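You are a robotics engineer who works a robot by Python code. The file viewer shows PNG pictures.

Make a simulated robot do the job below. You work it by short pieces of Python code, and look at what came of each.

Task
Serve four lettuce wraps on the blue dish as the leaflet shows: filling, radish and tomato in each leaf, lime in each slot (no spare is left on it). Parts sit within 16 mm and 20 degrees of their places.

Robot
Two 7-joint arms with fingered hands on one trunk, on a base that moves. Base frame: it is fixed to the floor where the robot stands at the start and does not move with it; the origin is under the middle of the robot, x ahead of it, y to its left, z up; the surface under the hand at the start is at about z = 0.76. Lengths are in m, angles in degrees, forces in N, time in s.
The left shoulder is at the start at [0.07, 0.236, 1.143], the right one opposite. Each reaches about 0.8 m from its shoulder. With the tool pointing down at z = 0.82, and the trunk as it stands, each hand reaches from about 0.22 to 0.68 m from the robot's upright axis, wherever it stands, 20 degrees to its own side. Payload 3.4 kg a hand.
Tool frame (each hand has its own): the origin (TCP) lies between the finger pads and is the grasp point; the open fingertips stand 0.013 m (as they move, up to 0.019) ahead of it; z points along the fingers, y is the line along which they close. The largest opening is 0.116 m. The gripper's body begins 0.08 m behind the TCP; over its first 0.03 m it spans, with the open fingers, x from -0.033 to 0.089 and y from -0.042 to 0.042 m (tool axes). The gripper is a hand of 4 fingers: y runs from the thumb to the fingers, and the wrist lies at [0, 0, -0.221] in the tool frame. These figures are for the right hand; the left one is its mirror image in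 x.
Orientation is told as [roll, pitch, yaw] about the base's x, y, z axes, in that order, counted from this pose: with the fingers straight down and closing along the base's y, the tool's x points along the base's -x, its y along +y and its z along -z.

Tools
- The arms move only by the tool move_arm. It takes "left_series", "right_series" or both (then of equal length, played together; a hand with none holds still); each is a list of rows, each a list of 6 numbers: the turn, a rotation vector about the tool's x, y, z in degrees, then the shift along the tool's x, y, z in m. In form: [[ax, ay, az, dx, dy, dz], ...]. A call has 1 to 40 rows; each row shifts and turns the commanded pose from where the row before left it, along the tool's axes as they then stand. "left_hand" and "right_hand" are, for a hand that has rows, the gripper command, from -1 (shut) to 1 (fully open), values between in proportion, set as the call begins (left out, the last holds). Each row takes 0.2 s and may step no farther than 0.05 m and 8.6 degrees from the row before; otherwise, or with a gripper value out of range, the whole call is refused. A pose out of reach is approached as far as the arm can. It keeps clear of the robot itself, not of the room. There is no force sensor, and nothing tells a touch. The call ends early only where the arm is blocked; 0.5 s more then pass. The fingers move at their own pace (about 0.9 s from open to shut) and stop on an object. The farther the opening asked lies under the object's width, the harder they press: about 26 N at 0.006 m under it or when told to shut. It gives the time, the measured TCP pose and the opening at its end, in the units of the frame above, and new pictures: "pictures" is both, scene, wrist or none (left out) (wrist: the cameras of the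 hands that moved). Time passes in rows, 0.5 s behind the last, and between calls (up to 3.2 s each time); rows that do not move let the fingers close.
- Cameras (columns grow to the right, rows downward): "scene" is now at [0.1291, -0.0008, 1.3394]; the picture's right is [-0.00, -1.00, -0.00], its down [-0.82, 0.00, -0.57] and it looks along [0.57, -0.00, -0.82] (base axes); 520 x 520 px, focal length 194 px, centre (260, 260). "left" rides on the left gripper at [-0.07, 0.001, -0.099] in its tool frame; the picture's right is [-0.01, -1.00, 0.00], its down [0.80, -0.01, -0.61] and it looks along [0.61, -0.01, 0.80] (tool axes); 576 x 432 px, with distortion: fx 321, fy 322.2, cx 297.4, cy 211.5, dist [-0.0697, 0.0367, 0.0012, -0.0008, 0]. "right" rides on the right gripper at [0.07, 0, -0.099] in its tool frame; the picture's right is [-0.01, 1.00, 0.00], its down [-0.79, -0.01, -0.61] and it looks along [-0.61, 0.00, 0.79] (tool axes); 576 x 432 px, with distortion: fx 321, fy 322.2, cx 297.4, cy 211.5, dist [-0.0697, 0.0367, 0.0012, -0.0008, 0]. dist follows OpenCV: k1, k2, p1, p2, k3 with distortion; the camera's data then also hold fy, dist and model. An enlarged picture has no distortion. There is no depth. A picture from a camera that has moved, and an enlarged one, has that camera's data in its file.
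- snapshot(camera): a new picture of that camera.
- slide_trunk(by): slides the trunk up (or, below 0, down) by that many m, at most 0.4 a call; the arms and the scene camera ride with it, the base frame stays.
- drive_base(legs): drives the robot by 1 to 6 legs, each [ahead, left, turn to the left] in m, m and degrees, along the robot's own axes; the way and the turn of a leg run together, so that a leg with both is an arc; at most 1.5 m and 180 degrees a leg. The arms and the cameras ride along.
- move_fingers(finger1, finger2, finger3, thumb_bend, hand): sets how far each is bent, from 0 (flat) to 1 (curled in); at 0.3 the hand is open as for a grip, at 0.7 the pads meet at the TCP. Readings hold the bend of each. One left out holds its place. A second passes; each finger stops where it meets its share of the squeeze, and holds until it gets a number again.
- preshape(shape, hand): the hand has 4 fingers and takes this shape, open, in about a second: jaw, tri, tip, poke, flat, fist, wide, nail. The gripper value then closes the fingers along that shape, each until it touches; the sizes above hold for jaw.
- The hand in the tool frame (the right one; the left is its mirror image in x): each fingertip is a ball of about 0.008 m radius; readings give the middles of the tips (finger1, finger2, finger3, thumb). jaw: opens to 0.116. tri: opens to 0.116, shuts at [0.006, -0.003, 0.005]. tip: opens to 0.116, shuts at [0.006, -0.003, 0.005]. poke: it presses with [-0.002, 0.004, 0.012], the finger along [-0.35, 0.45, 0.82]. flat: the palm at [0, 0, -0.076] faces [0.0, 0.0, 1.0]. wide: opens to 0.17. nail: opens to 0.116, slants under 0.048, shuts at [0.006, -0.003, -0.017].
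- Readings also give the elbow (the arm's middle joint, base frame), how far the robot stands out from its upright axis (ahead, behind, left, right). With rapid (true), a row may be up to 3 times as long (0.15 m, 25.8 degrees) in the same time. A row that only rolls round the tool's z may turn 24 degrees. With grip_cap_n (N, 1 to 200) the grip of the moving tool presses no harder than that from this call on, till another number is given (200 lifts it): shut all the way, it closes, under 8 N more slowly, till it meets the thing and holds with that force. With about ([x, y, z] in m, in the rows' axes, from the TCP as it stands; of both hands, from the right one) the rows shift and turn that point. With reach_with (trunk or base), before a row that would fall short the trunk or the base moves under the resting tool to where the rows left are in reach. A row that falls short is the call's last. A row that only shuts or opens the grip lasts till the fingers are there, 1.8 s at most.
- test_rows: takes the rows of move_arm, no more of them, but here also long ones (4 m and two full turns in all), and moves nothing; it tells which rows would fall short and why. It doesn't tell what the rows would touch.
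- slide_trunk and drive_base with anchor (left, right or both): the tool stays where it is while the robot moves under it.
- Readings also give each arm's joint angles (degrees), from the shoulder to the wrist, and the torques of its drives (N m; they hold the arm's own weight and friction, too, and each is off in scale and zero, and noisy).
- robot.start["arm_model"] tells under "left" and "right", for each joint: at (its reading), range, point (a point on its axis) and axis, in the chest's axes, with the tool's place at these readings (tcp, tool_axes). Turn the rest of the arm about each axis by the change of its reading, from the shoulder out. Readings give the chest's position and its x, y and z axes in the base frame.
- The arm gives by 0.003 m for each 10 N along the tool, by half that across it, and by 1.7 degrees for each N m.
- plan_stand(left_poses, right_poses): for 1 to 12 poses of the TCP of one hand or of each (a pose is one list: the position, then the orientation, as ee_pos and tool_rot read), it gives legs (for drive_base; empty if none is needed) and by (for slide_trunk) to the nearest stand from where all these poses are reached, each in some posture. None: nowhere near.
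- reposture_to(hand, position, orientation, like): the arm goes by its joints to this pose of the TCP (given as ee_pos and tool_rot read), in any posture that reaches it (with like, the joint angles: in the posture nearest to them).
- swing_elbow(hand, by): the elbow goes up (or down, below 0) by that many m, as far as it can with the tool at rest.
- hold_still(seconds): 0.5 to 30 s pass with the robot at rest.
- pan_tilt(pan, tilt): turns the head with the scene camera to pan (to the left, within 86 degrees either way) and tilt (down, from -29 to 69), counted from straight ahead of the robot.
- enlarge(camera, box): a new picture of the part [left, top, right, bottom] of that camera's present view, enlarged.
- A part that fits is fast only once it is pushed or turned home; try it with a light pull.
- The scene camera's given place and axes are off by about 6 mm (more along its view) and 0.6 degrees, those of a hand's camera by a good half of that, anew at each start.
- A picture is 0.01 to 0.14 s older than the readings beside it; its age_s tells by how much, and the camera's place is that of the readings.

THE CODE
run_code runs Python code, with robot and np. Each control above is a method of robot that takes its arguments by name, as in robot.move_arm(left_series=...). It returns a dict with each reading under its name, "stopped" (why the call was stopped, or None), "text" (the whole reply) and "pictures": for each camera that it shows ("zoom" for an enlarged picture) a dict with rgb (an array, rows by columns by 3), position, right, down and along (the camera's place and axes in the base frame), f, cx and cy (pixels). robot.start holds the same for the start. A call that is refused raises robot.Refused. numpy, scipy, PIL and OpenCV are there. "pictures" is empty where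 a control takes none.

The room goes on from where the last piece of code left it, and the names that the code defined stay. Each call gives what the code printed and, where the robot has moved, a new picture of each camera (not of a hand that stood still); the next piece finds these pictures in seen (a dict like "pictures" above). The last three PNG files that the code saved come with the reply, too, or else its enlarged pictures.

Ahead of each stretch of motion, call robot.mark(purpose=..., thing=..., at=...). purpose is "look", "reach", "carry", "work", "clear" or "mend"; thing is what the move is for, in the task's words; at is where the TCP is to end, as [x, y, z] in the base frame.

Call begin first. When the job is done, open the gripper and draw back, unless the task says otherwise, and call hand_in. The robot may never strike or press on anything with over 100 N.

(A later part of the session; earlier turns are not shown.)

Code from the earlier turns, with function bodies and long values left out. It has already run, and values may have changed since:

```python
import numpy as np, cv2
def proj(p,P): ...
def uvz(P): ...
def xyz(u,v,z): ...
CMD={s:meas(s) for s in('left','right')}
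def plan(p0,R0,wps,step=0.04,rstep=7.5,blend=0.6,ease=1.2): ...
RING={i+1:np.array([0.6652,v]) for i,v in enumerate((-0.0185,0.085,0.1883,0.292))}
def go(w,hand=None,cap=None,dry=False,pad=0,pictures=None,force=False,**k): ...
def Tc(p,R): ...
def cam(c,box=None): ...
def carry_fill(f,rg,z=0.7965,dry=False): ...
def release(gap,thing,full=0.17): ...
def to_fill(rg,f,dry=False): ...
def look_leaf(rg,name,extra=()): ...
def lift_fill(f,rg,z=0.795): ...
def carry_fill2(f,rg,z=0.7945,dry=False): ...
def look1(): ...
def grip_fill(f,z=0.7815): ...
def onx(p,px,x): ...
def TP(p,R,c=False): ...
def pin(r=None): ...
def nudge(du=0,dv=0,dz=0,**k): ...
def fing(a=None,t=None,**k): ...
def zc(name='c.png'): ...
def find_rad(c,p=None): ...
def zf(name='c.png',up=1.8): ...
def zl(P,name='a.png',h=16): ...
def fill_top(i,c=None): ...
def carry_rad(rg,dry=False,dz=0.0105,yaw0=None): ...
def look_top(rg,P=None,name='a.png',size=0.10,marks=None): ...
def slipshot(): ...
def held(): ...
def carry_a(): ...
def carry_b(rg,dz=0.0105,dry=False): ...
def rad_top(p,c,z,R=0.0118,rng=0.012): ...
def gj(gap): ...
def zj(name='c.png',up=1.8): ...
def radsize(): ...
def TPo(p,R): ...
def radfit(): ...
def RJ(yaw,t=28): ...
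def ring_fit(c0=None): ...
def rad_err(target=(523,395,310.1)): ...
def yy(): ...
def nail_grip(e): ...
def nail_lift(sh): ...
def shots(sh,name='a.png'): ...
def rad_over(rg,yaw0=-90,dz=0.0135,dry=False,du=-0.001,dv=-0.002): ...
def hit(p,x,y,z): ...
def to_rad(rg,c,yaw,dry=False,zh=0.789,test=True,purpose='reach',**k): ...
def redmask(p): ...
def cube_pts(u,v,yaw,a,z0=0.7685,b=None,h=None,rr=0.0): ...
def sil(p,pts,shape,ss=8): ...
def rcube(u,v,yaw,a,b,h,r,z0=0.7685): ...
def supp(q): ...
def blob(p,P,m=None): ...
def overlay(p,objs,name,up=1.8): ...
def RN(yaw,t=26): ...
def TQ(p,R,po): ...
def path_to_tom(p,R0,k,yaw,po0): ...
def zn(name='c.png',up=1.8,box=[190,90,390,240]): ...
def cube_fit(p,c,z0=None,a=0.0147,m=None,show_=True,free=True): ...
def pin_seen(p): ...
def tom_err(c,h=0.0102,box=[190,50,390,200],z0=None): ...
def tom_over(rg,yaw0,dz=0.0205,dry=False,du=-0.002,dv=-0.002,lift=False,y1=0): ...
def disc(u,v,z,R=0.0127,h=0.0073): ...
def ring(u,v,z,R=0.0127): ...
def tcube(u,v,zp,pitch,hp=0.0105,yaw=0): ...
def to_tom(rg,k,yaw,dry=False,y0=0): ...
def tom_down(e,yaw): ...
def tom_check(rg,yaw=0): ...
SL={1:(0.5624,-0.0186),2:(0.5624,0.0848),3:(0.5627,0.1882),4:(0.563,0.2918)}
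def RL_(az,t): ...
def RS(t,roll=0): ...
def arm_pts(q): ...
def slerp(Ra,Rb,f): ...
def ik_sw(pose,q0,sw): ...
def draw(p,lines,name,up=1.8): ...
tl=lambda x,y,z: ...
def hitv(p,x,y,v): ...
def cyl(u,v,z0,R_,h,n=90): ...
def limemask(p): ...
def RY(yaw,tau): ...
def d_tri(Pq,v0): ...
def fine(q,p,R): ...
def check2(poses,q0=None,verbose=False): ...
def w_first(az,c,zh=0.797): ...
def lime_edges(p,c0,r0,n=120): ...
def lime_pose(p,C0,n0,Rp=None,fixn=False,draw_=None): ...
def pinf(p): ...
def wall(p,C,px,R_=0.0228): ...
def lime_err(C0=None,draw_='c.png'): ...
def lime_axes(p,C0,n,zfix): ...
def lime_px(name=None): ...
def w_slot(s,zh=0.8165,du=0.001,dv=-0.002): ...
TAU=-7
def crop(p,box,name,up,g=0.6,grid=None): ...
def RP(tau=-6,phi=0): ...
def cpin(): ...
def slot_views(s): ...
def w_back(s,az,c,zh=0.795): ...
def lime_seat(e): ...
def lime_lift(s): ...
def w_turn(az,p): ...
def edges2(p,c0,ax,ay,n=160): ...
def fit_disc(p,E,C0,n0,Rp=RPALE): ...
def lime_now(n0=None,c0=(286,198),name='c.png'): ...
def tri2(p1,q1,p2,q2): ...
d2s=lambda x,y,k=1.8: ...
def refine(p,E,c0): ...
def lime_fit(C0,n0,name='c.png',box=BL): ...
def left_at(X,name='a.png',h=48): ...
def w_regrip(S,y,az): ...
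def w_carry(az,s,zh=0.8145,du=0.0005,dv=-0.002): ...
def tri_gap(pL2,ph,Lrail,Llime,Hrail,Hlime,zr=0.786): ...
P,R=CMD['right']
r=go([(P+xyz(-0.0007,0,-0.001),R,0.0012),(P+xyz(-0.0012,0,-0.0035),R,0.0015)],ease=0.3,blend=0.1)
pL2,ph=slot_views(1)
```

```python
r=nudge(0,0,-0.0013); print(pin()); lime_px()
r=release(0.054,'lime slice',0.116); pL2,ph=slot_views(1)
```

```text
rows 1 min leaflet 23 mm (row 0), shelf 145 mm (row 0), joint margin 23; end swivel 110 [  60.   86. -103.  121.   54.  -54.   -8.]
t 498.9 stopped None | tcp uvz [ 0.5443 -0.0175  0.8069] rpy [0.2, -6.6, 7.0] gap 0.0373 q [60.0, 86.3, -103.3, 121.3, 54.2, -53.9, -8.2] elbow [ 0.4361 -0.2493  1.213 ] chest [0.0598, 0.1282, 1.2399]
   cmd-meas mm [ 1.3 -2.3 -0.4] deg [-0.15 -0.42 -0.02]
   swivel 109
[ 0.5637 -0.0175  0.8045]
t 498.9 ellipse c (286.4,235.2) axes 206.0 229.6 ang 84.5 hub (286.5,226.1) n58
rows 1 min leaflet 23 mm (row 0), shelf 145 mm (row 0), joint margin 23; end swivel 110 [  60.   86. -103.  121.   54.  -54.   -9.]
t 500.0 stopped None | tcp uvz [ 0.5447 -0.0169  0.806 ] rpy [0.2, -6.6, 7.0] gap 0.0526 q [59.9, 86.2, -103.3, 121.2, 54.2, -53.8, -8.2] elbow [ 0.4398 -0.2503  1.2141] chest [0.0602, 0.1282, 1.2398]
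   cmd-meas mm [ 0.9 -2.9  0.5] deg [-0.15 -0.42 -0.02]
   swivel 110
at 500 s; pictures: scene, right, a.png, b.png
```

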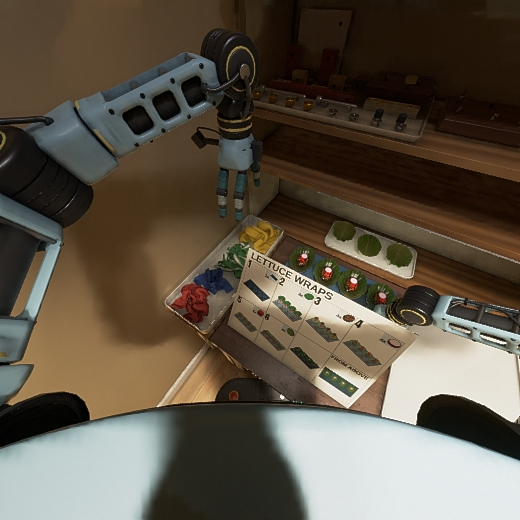

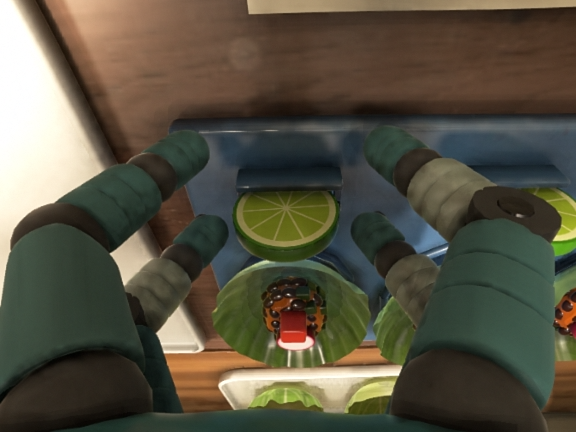

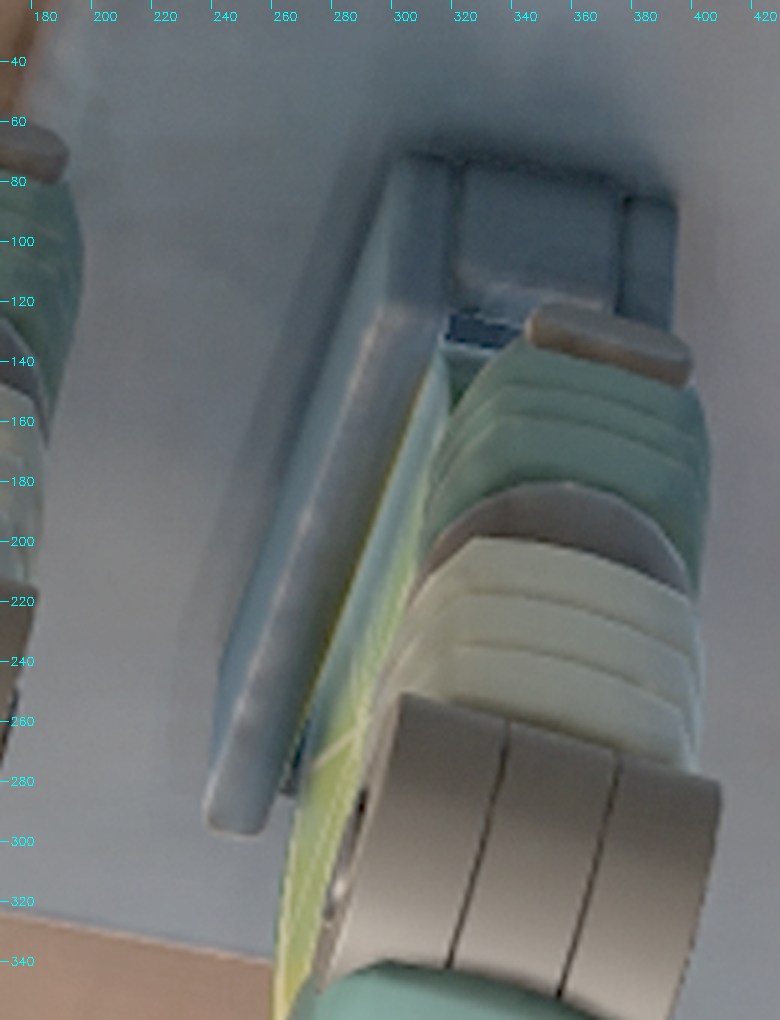

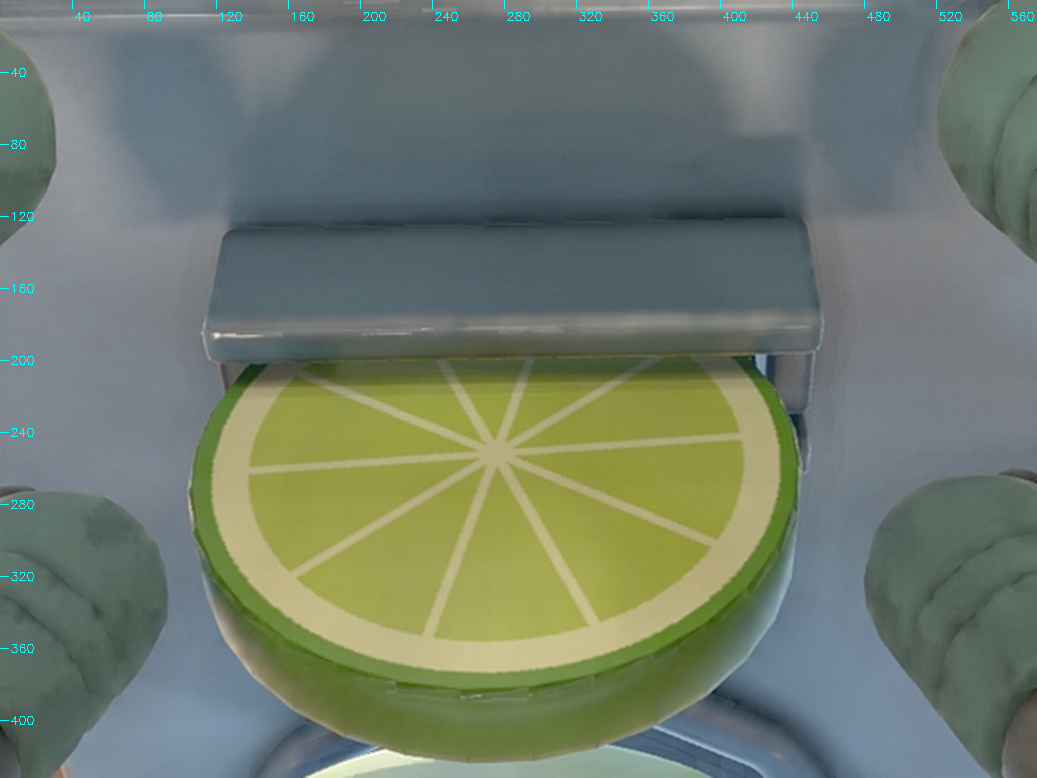

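```python
p0=cpin()
w=[(*TP((p0[0]+0.001,p0[1],0.826),RP(TAU*0.9,0)),0.014),(*TP((p0[0]+0.005,p0[1]-0.003,0.85),RP(TAU*0.5,0)),0.022),TP((0.575,-0.09,0.88),RY(3,0)),TP((0.57,-0.25,0.92),RY(10,0))]
check2(plan(*CMD['right'],w,blend=0.45,ease=1.5))
robot.mark(purpose='clear',thing='lime slice and the dish',at=list(w[-1][0]))
r=go(w,hand=1.0,cap=200,blend=0.45,ease=1.5); print(pin(),r['right_finger_gap'],r['left_finger_gap'])
pl=cam('left'); qs=proj(pl,np.array([xyz(0.53,0.36,0.78),xyz(0.74,0.36,0.78),xyz(0.53,-0.09,0.78),xyz(0.74,-0.09,0.78)])); print(qs)
pa=left_at(xyz(0.63,0.24,0.8),'a.png',h=90); pb=left_at(xyz(0.63,0.03,0.8),'b.png',h=64)
ps_=cam('scene',[270,215,420,330]); crop(ps_,[0,0,ps_['rgb'].shape[1],ps_['rgb'].shape[0]],'c.png',1.9,0.65)
```

```text
rows 11 leaflet 24(r3) brace 52(r0) floor 115(r0) shelf 85 margin 20 maxdq 10 [ 68. 125. -97. 112.  93. -62. -82.] sw 114
rows 11 min leaflet 25 mm (row 0), shelf 103 mm (row 5), joint margin 20; end swivel 114 [ 68. 125. -97. 112.  93. -62. -82.]
t 502.8 stopped None | tcp uvz [ 0.549  -0.251   0.9231] rpy [0.1, 0.1, 16.7] gap 0.1152 q [68.2, 125.5, -97.0, 112.5, 92.8, -62.3, -81.3] elbow [ 0.2811 -0.3113  1.2857] chest [0.0601, 0.1268, 1.2372]
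   cmd-meas mm [ 2.3 -2.3  1.5] deg [-0.07 -0.12  0.3 ]
   swivel 114
[ 0.5677 -0.2478  0.9185] 0.1152 0.1162
[[309.1254  99.6282]
 [435.5788 138.1194]
 [249.0853 292.0498]
 [335.994  307.6955]]
at 503 s; pictures: scene, right, a.png, b.png, c.png
```

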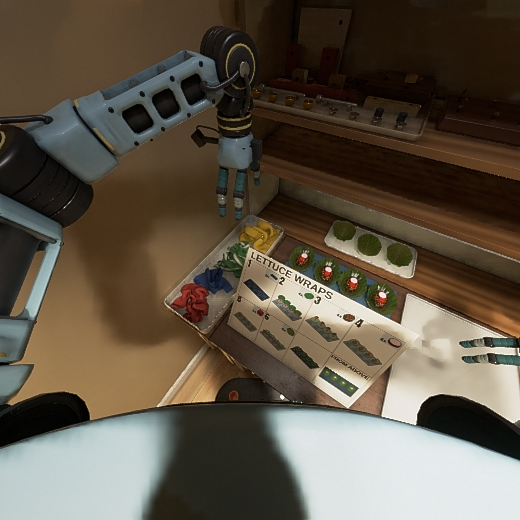

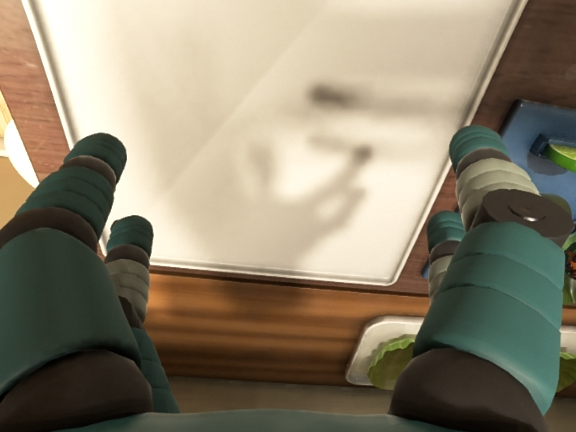

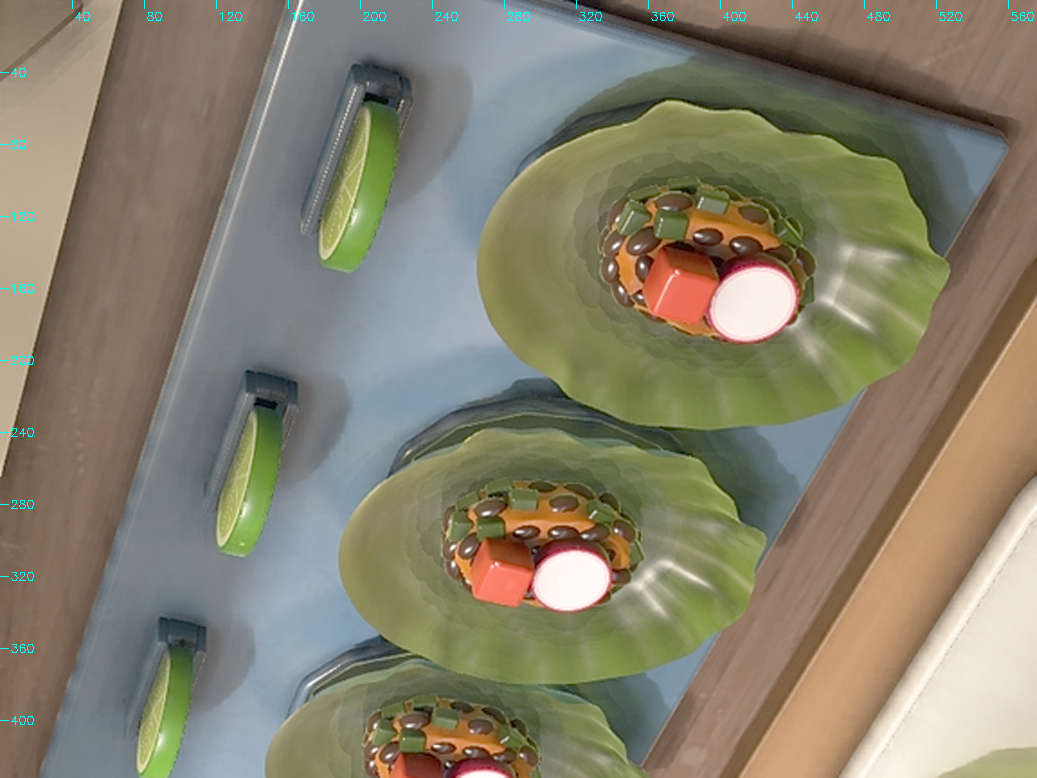

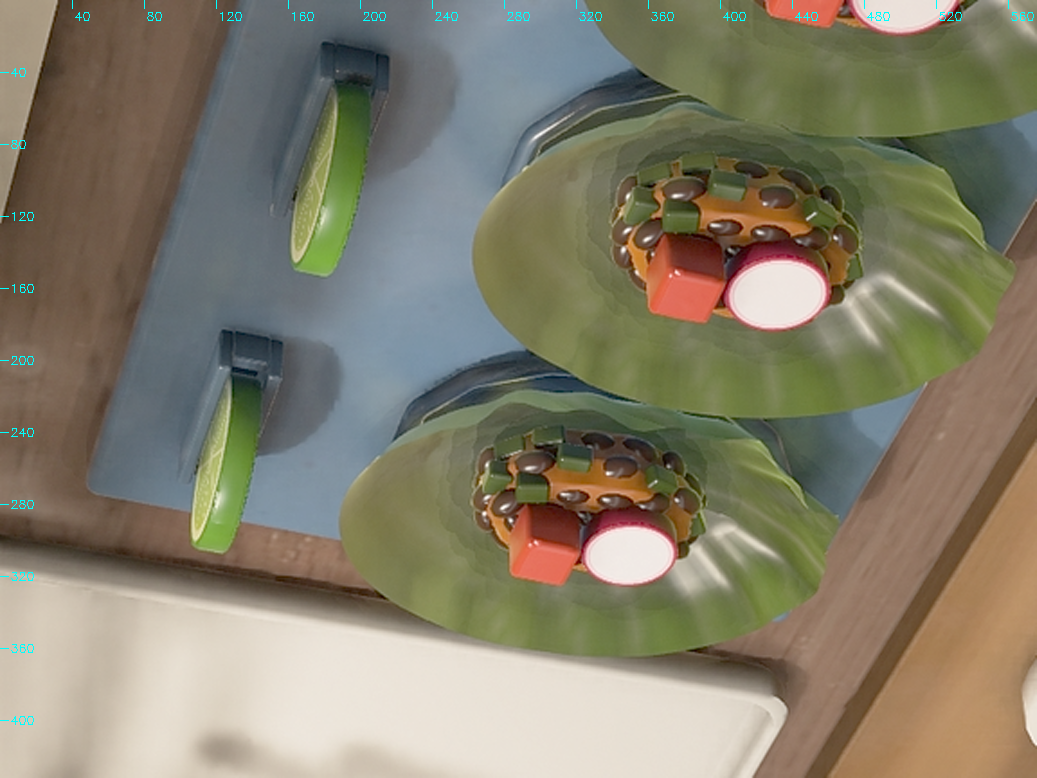

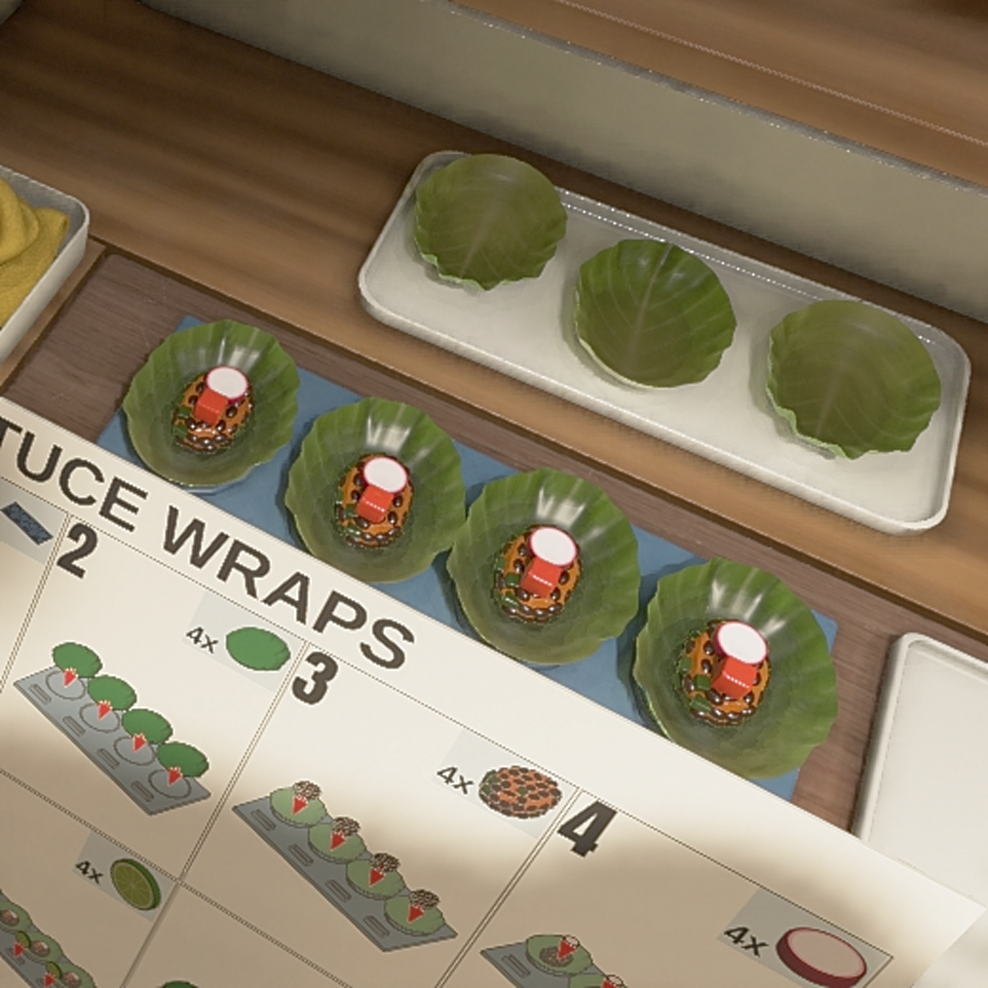

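```python
pz=cam('scene',[312,345,372,405]); crop(pz,[0,0,pz['rgb'].shape[1],pz['rgb'].shape[0]],'a.png',1.9,0.65)
pz2=cam('scene',[250,315,330,395]); crop(pz2,[0,0,pz2['rgb'].shape[1],pz2['rgb'].shape[0]],'b.png',1.9,0.65)
S_=lambda x,y:d2s(x,y,1.9)
rad_=[((226,384),pa,(752,302)),((385,474),pa,(572,580)),((553,546),pb,(776,292)),((741,642),pb,(628,555))]
for k,(s_,pp,l_) in zip((4,3,2,1),rad_):
    X,er,_=tri2(pp,d2s(*l_),ps_,S_(*s_)); print('radish top',k,np.round(uvz(X),4),'err mm %.1f'%(er*1e3),'v - slot %.1f'%((uvz(X)[1]-SL[k][1])*1e3))
tom=[((211,400),pa,(680,294)),((375,499),pa,(502,580)),((542,571),pb,(686,292)),((737,672),pb,(544,558))]
for k,(s_,pp,l_) in zip((4,3,2,1),tom):
    X,er,_=tri2(pp,d2s(*l_),ps_,S_(*s_)); print('tomato top',k,np.round(uvz(X),4),'err mm %.1f'%(er*1e3),'v - slot %.1f'%((uvz(X)[1]-SL[k][1])*1e3))
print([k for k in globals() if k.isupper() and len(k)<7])
```

```text
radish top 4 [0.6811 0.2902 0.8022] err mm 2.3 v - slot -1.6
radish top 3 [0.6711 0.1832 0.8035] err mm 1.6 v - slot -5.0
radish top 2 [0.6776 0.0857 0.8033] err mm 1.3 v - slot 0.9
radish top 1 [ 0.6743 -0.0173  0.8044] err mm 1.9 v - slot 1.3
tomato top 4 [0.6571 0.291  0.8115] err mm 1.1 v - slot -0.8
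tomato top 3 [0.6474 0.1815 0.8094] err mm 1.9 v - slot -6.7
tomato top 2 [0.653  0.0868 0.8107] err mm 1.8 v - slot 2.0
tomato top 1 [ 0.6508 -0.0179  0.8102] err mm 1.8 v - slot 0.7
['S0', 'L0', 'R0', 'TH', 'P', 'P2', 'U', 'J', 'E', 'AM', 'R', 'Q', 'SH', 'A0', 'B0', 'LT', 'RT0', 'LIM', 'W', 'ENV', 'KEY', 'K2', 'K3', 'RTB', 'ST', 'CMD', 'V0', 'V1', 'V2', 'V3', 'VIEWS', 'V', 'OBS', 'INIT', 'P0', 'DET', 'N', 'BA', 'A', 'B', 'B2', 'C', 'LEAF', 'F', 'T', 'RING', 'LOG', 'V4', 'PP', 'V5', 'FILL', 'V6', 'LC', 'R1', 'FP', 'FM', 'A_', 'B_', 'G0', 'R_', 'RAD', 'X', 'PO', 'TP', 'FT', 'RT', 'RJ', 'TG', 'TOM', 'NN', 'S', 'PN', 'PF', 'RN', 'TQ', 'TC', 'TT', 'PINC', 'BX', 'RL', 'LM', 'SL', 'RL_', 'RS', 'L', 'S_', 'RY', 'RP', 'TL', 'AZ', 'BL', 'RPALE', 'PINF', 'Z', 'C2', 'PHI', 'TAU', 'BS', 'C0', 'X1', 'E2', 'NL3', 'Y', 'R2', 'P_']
at 503 s; pictures: a.png, b.png
```

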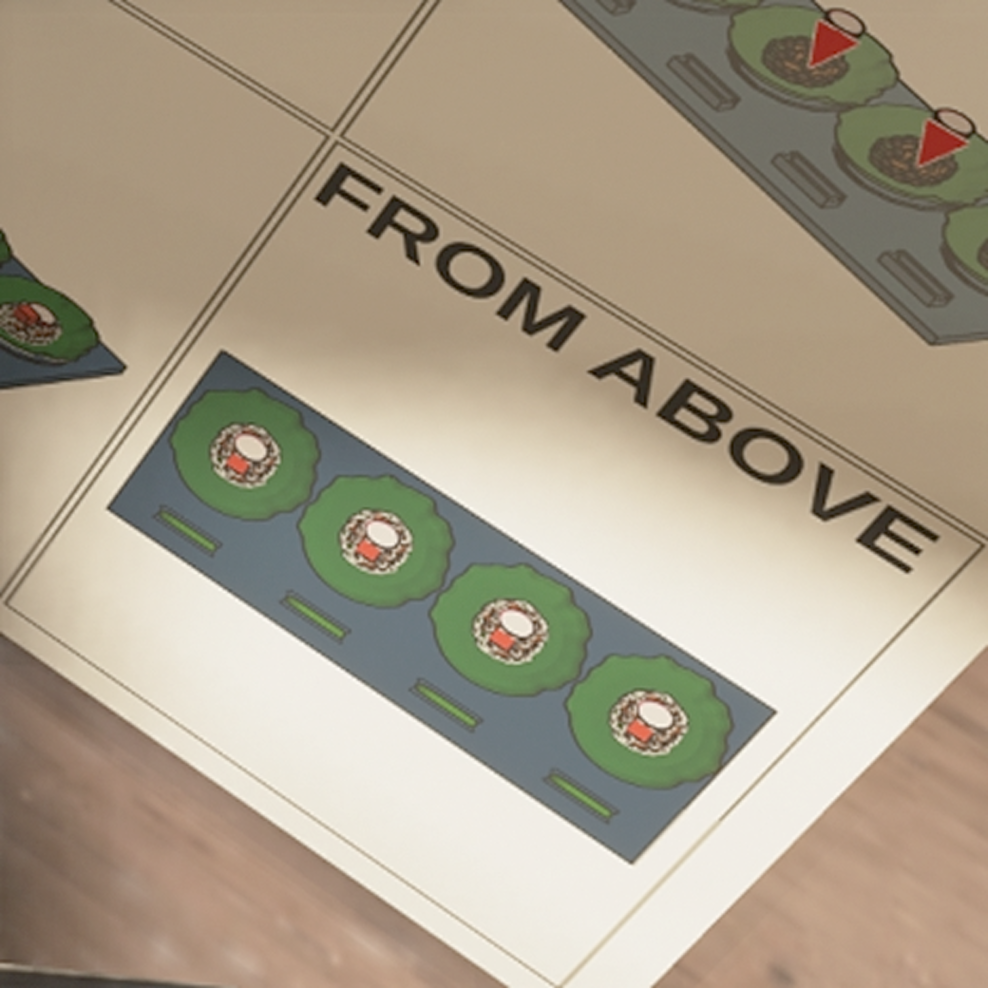

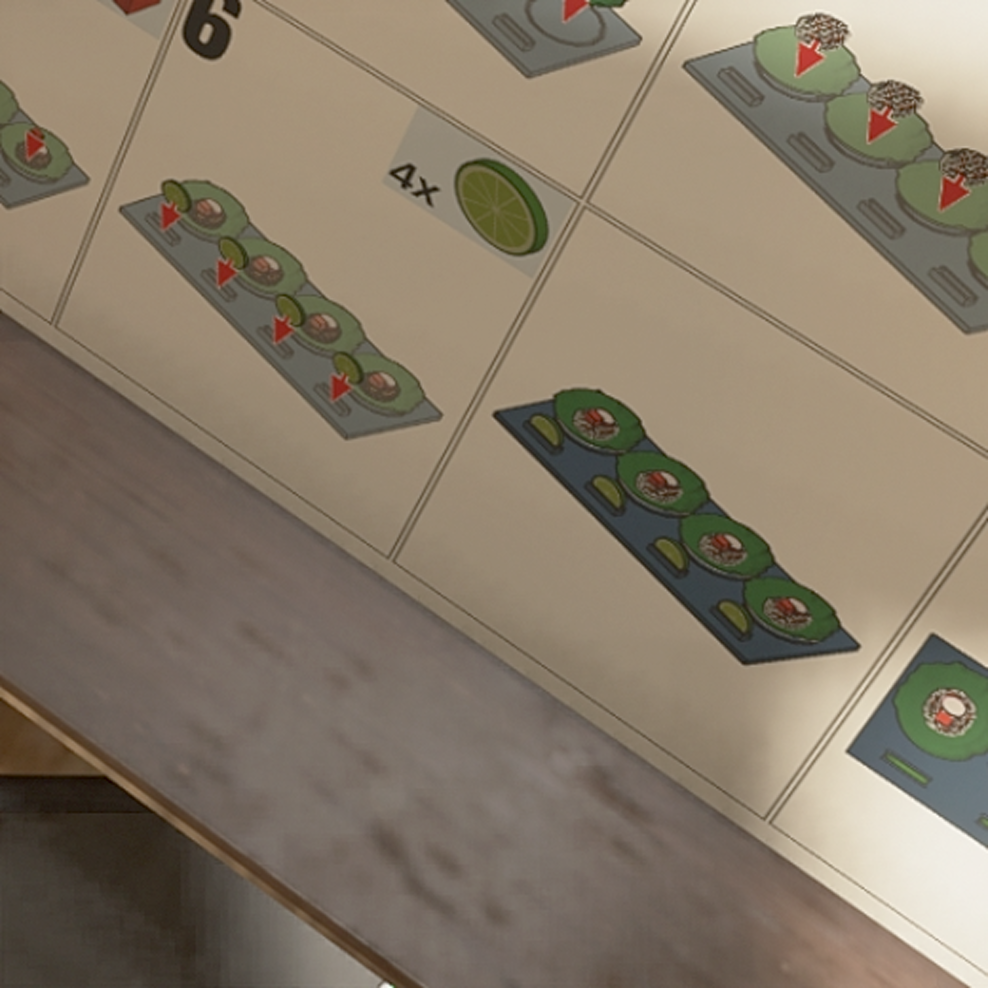

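```python
print(RING)
rg=RING if not isinstance(RING,dict) else RING
m={'radish':{4:(0.6811,0.2902),3:(0.6711,0.1832),2:(0.6776,0.0857),1:(0.6743,-0.0173)},'tomato':{4:(0.6571,0.291),3:(0.6474,0.1815),2:(0.653,0.0868),1:(0.6508,-0.0179)}}
R4=np.array(list(rg.values()) if isinstance(rg,dict) else rg,float)[:,:2]
for nm,d in m.items():
    for k,x in d.items():
        j=np.abs(R4[:,1]-x[1]).argmin(); print(nm,k,'from ring centre mm',np.round((np.array(x)-R4[j])*1e3,1))
```

```text
{1: array([ 0.6652, -0.0185]), 2: array([0.6652, 0.085 ]), 3: array([0.6652, 0.1883]), 4: array([0.6652, 0.292 ])}
radish 4 from ring centre mm [15.9 -1.8]
radish 3 from ring centre mm [ 5.9 -5.1]
radish 2 from ring centre mm [12.4  0.7]
radish 1 from ring centre mm [9.1 1.2]
tomato 4 from ring centre mm [-8.1 -1. ]
tomato 3 from ring centre mm [-17.8  -6.8]
tomato 2 from ring centre mm [-12.2   1.8]
tomato 1 from ring centre mm [-14.4   0.6]
at 503 s; pictures: none, as the robot has not moved
```

Request:
hand_in()

```text
Handed in.
```

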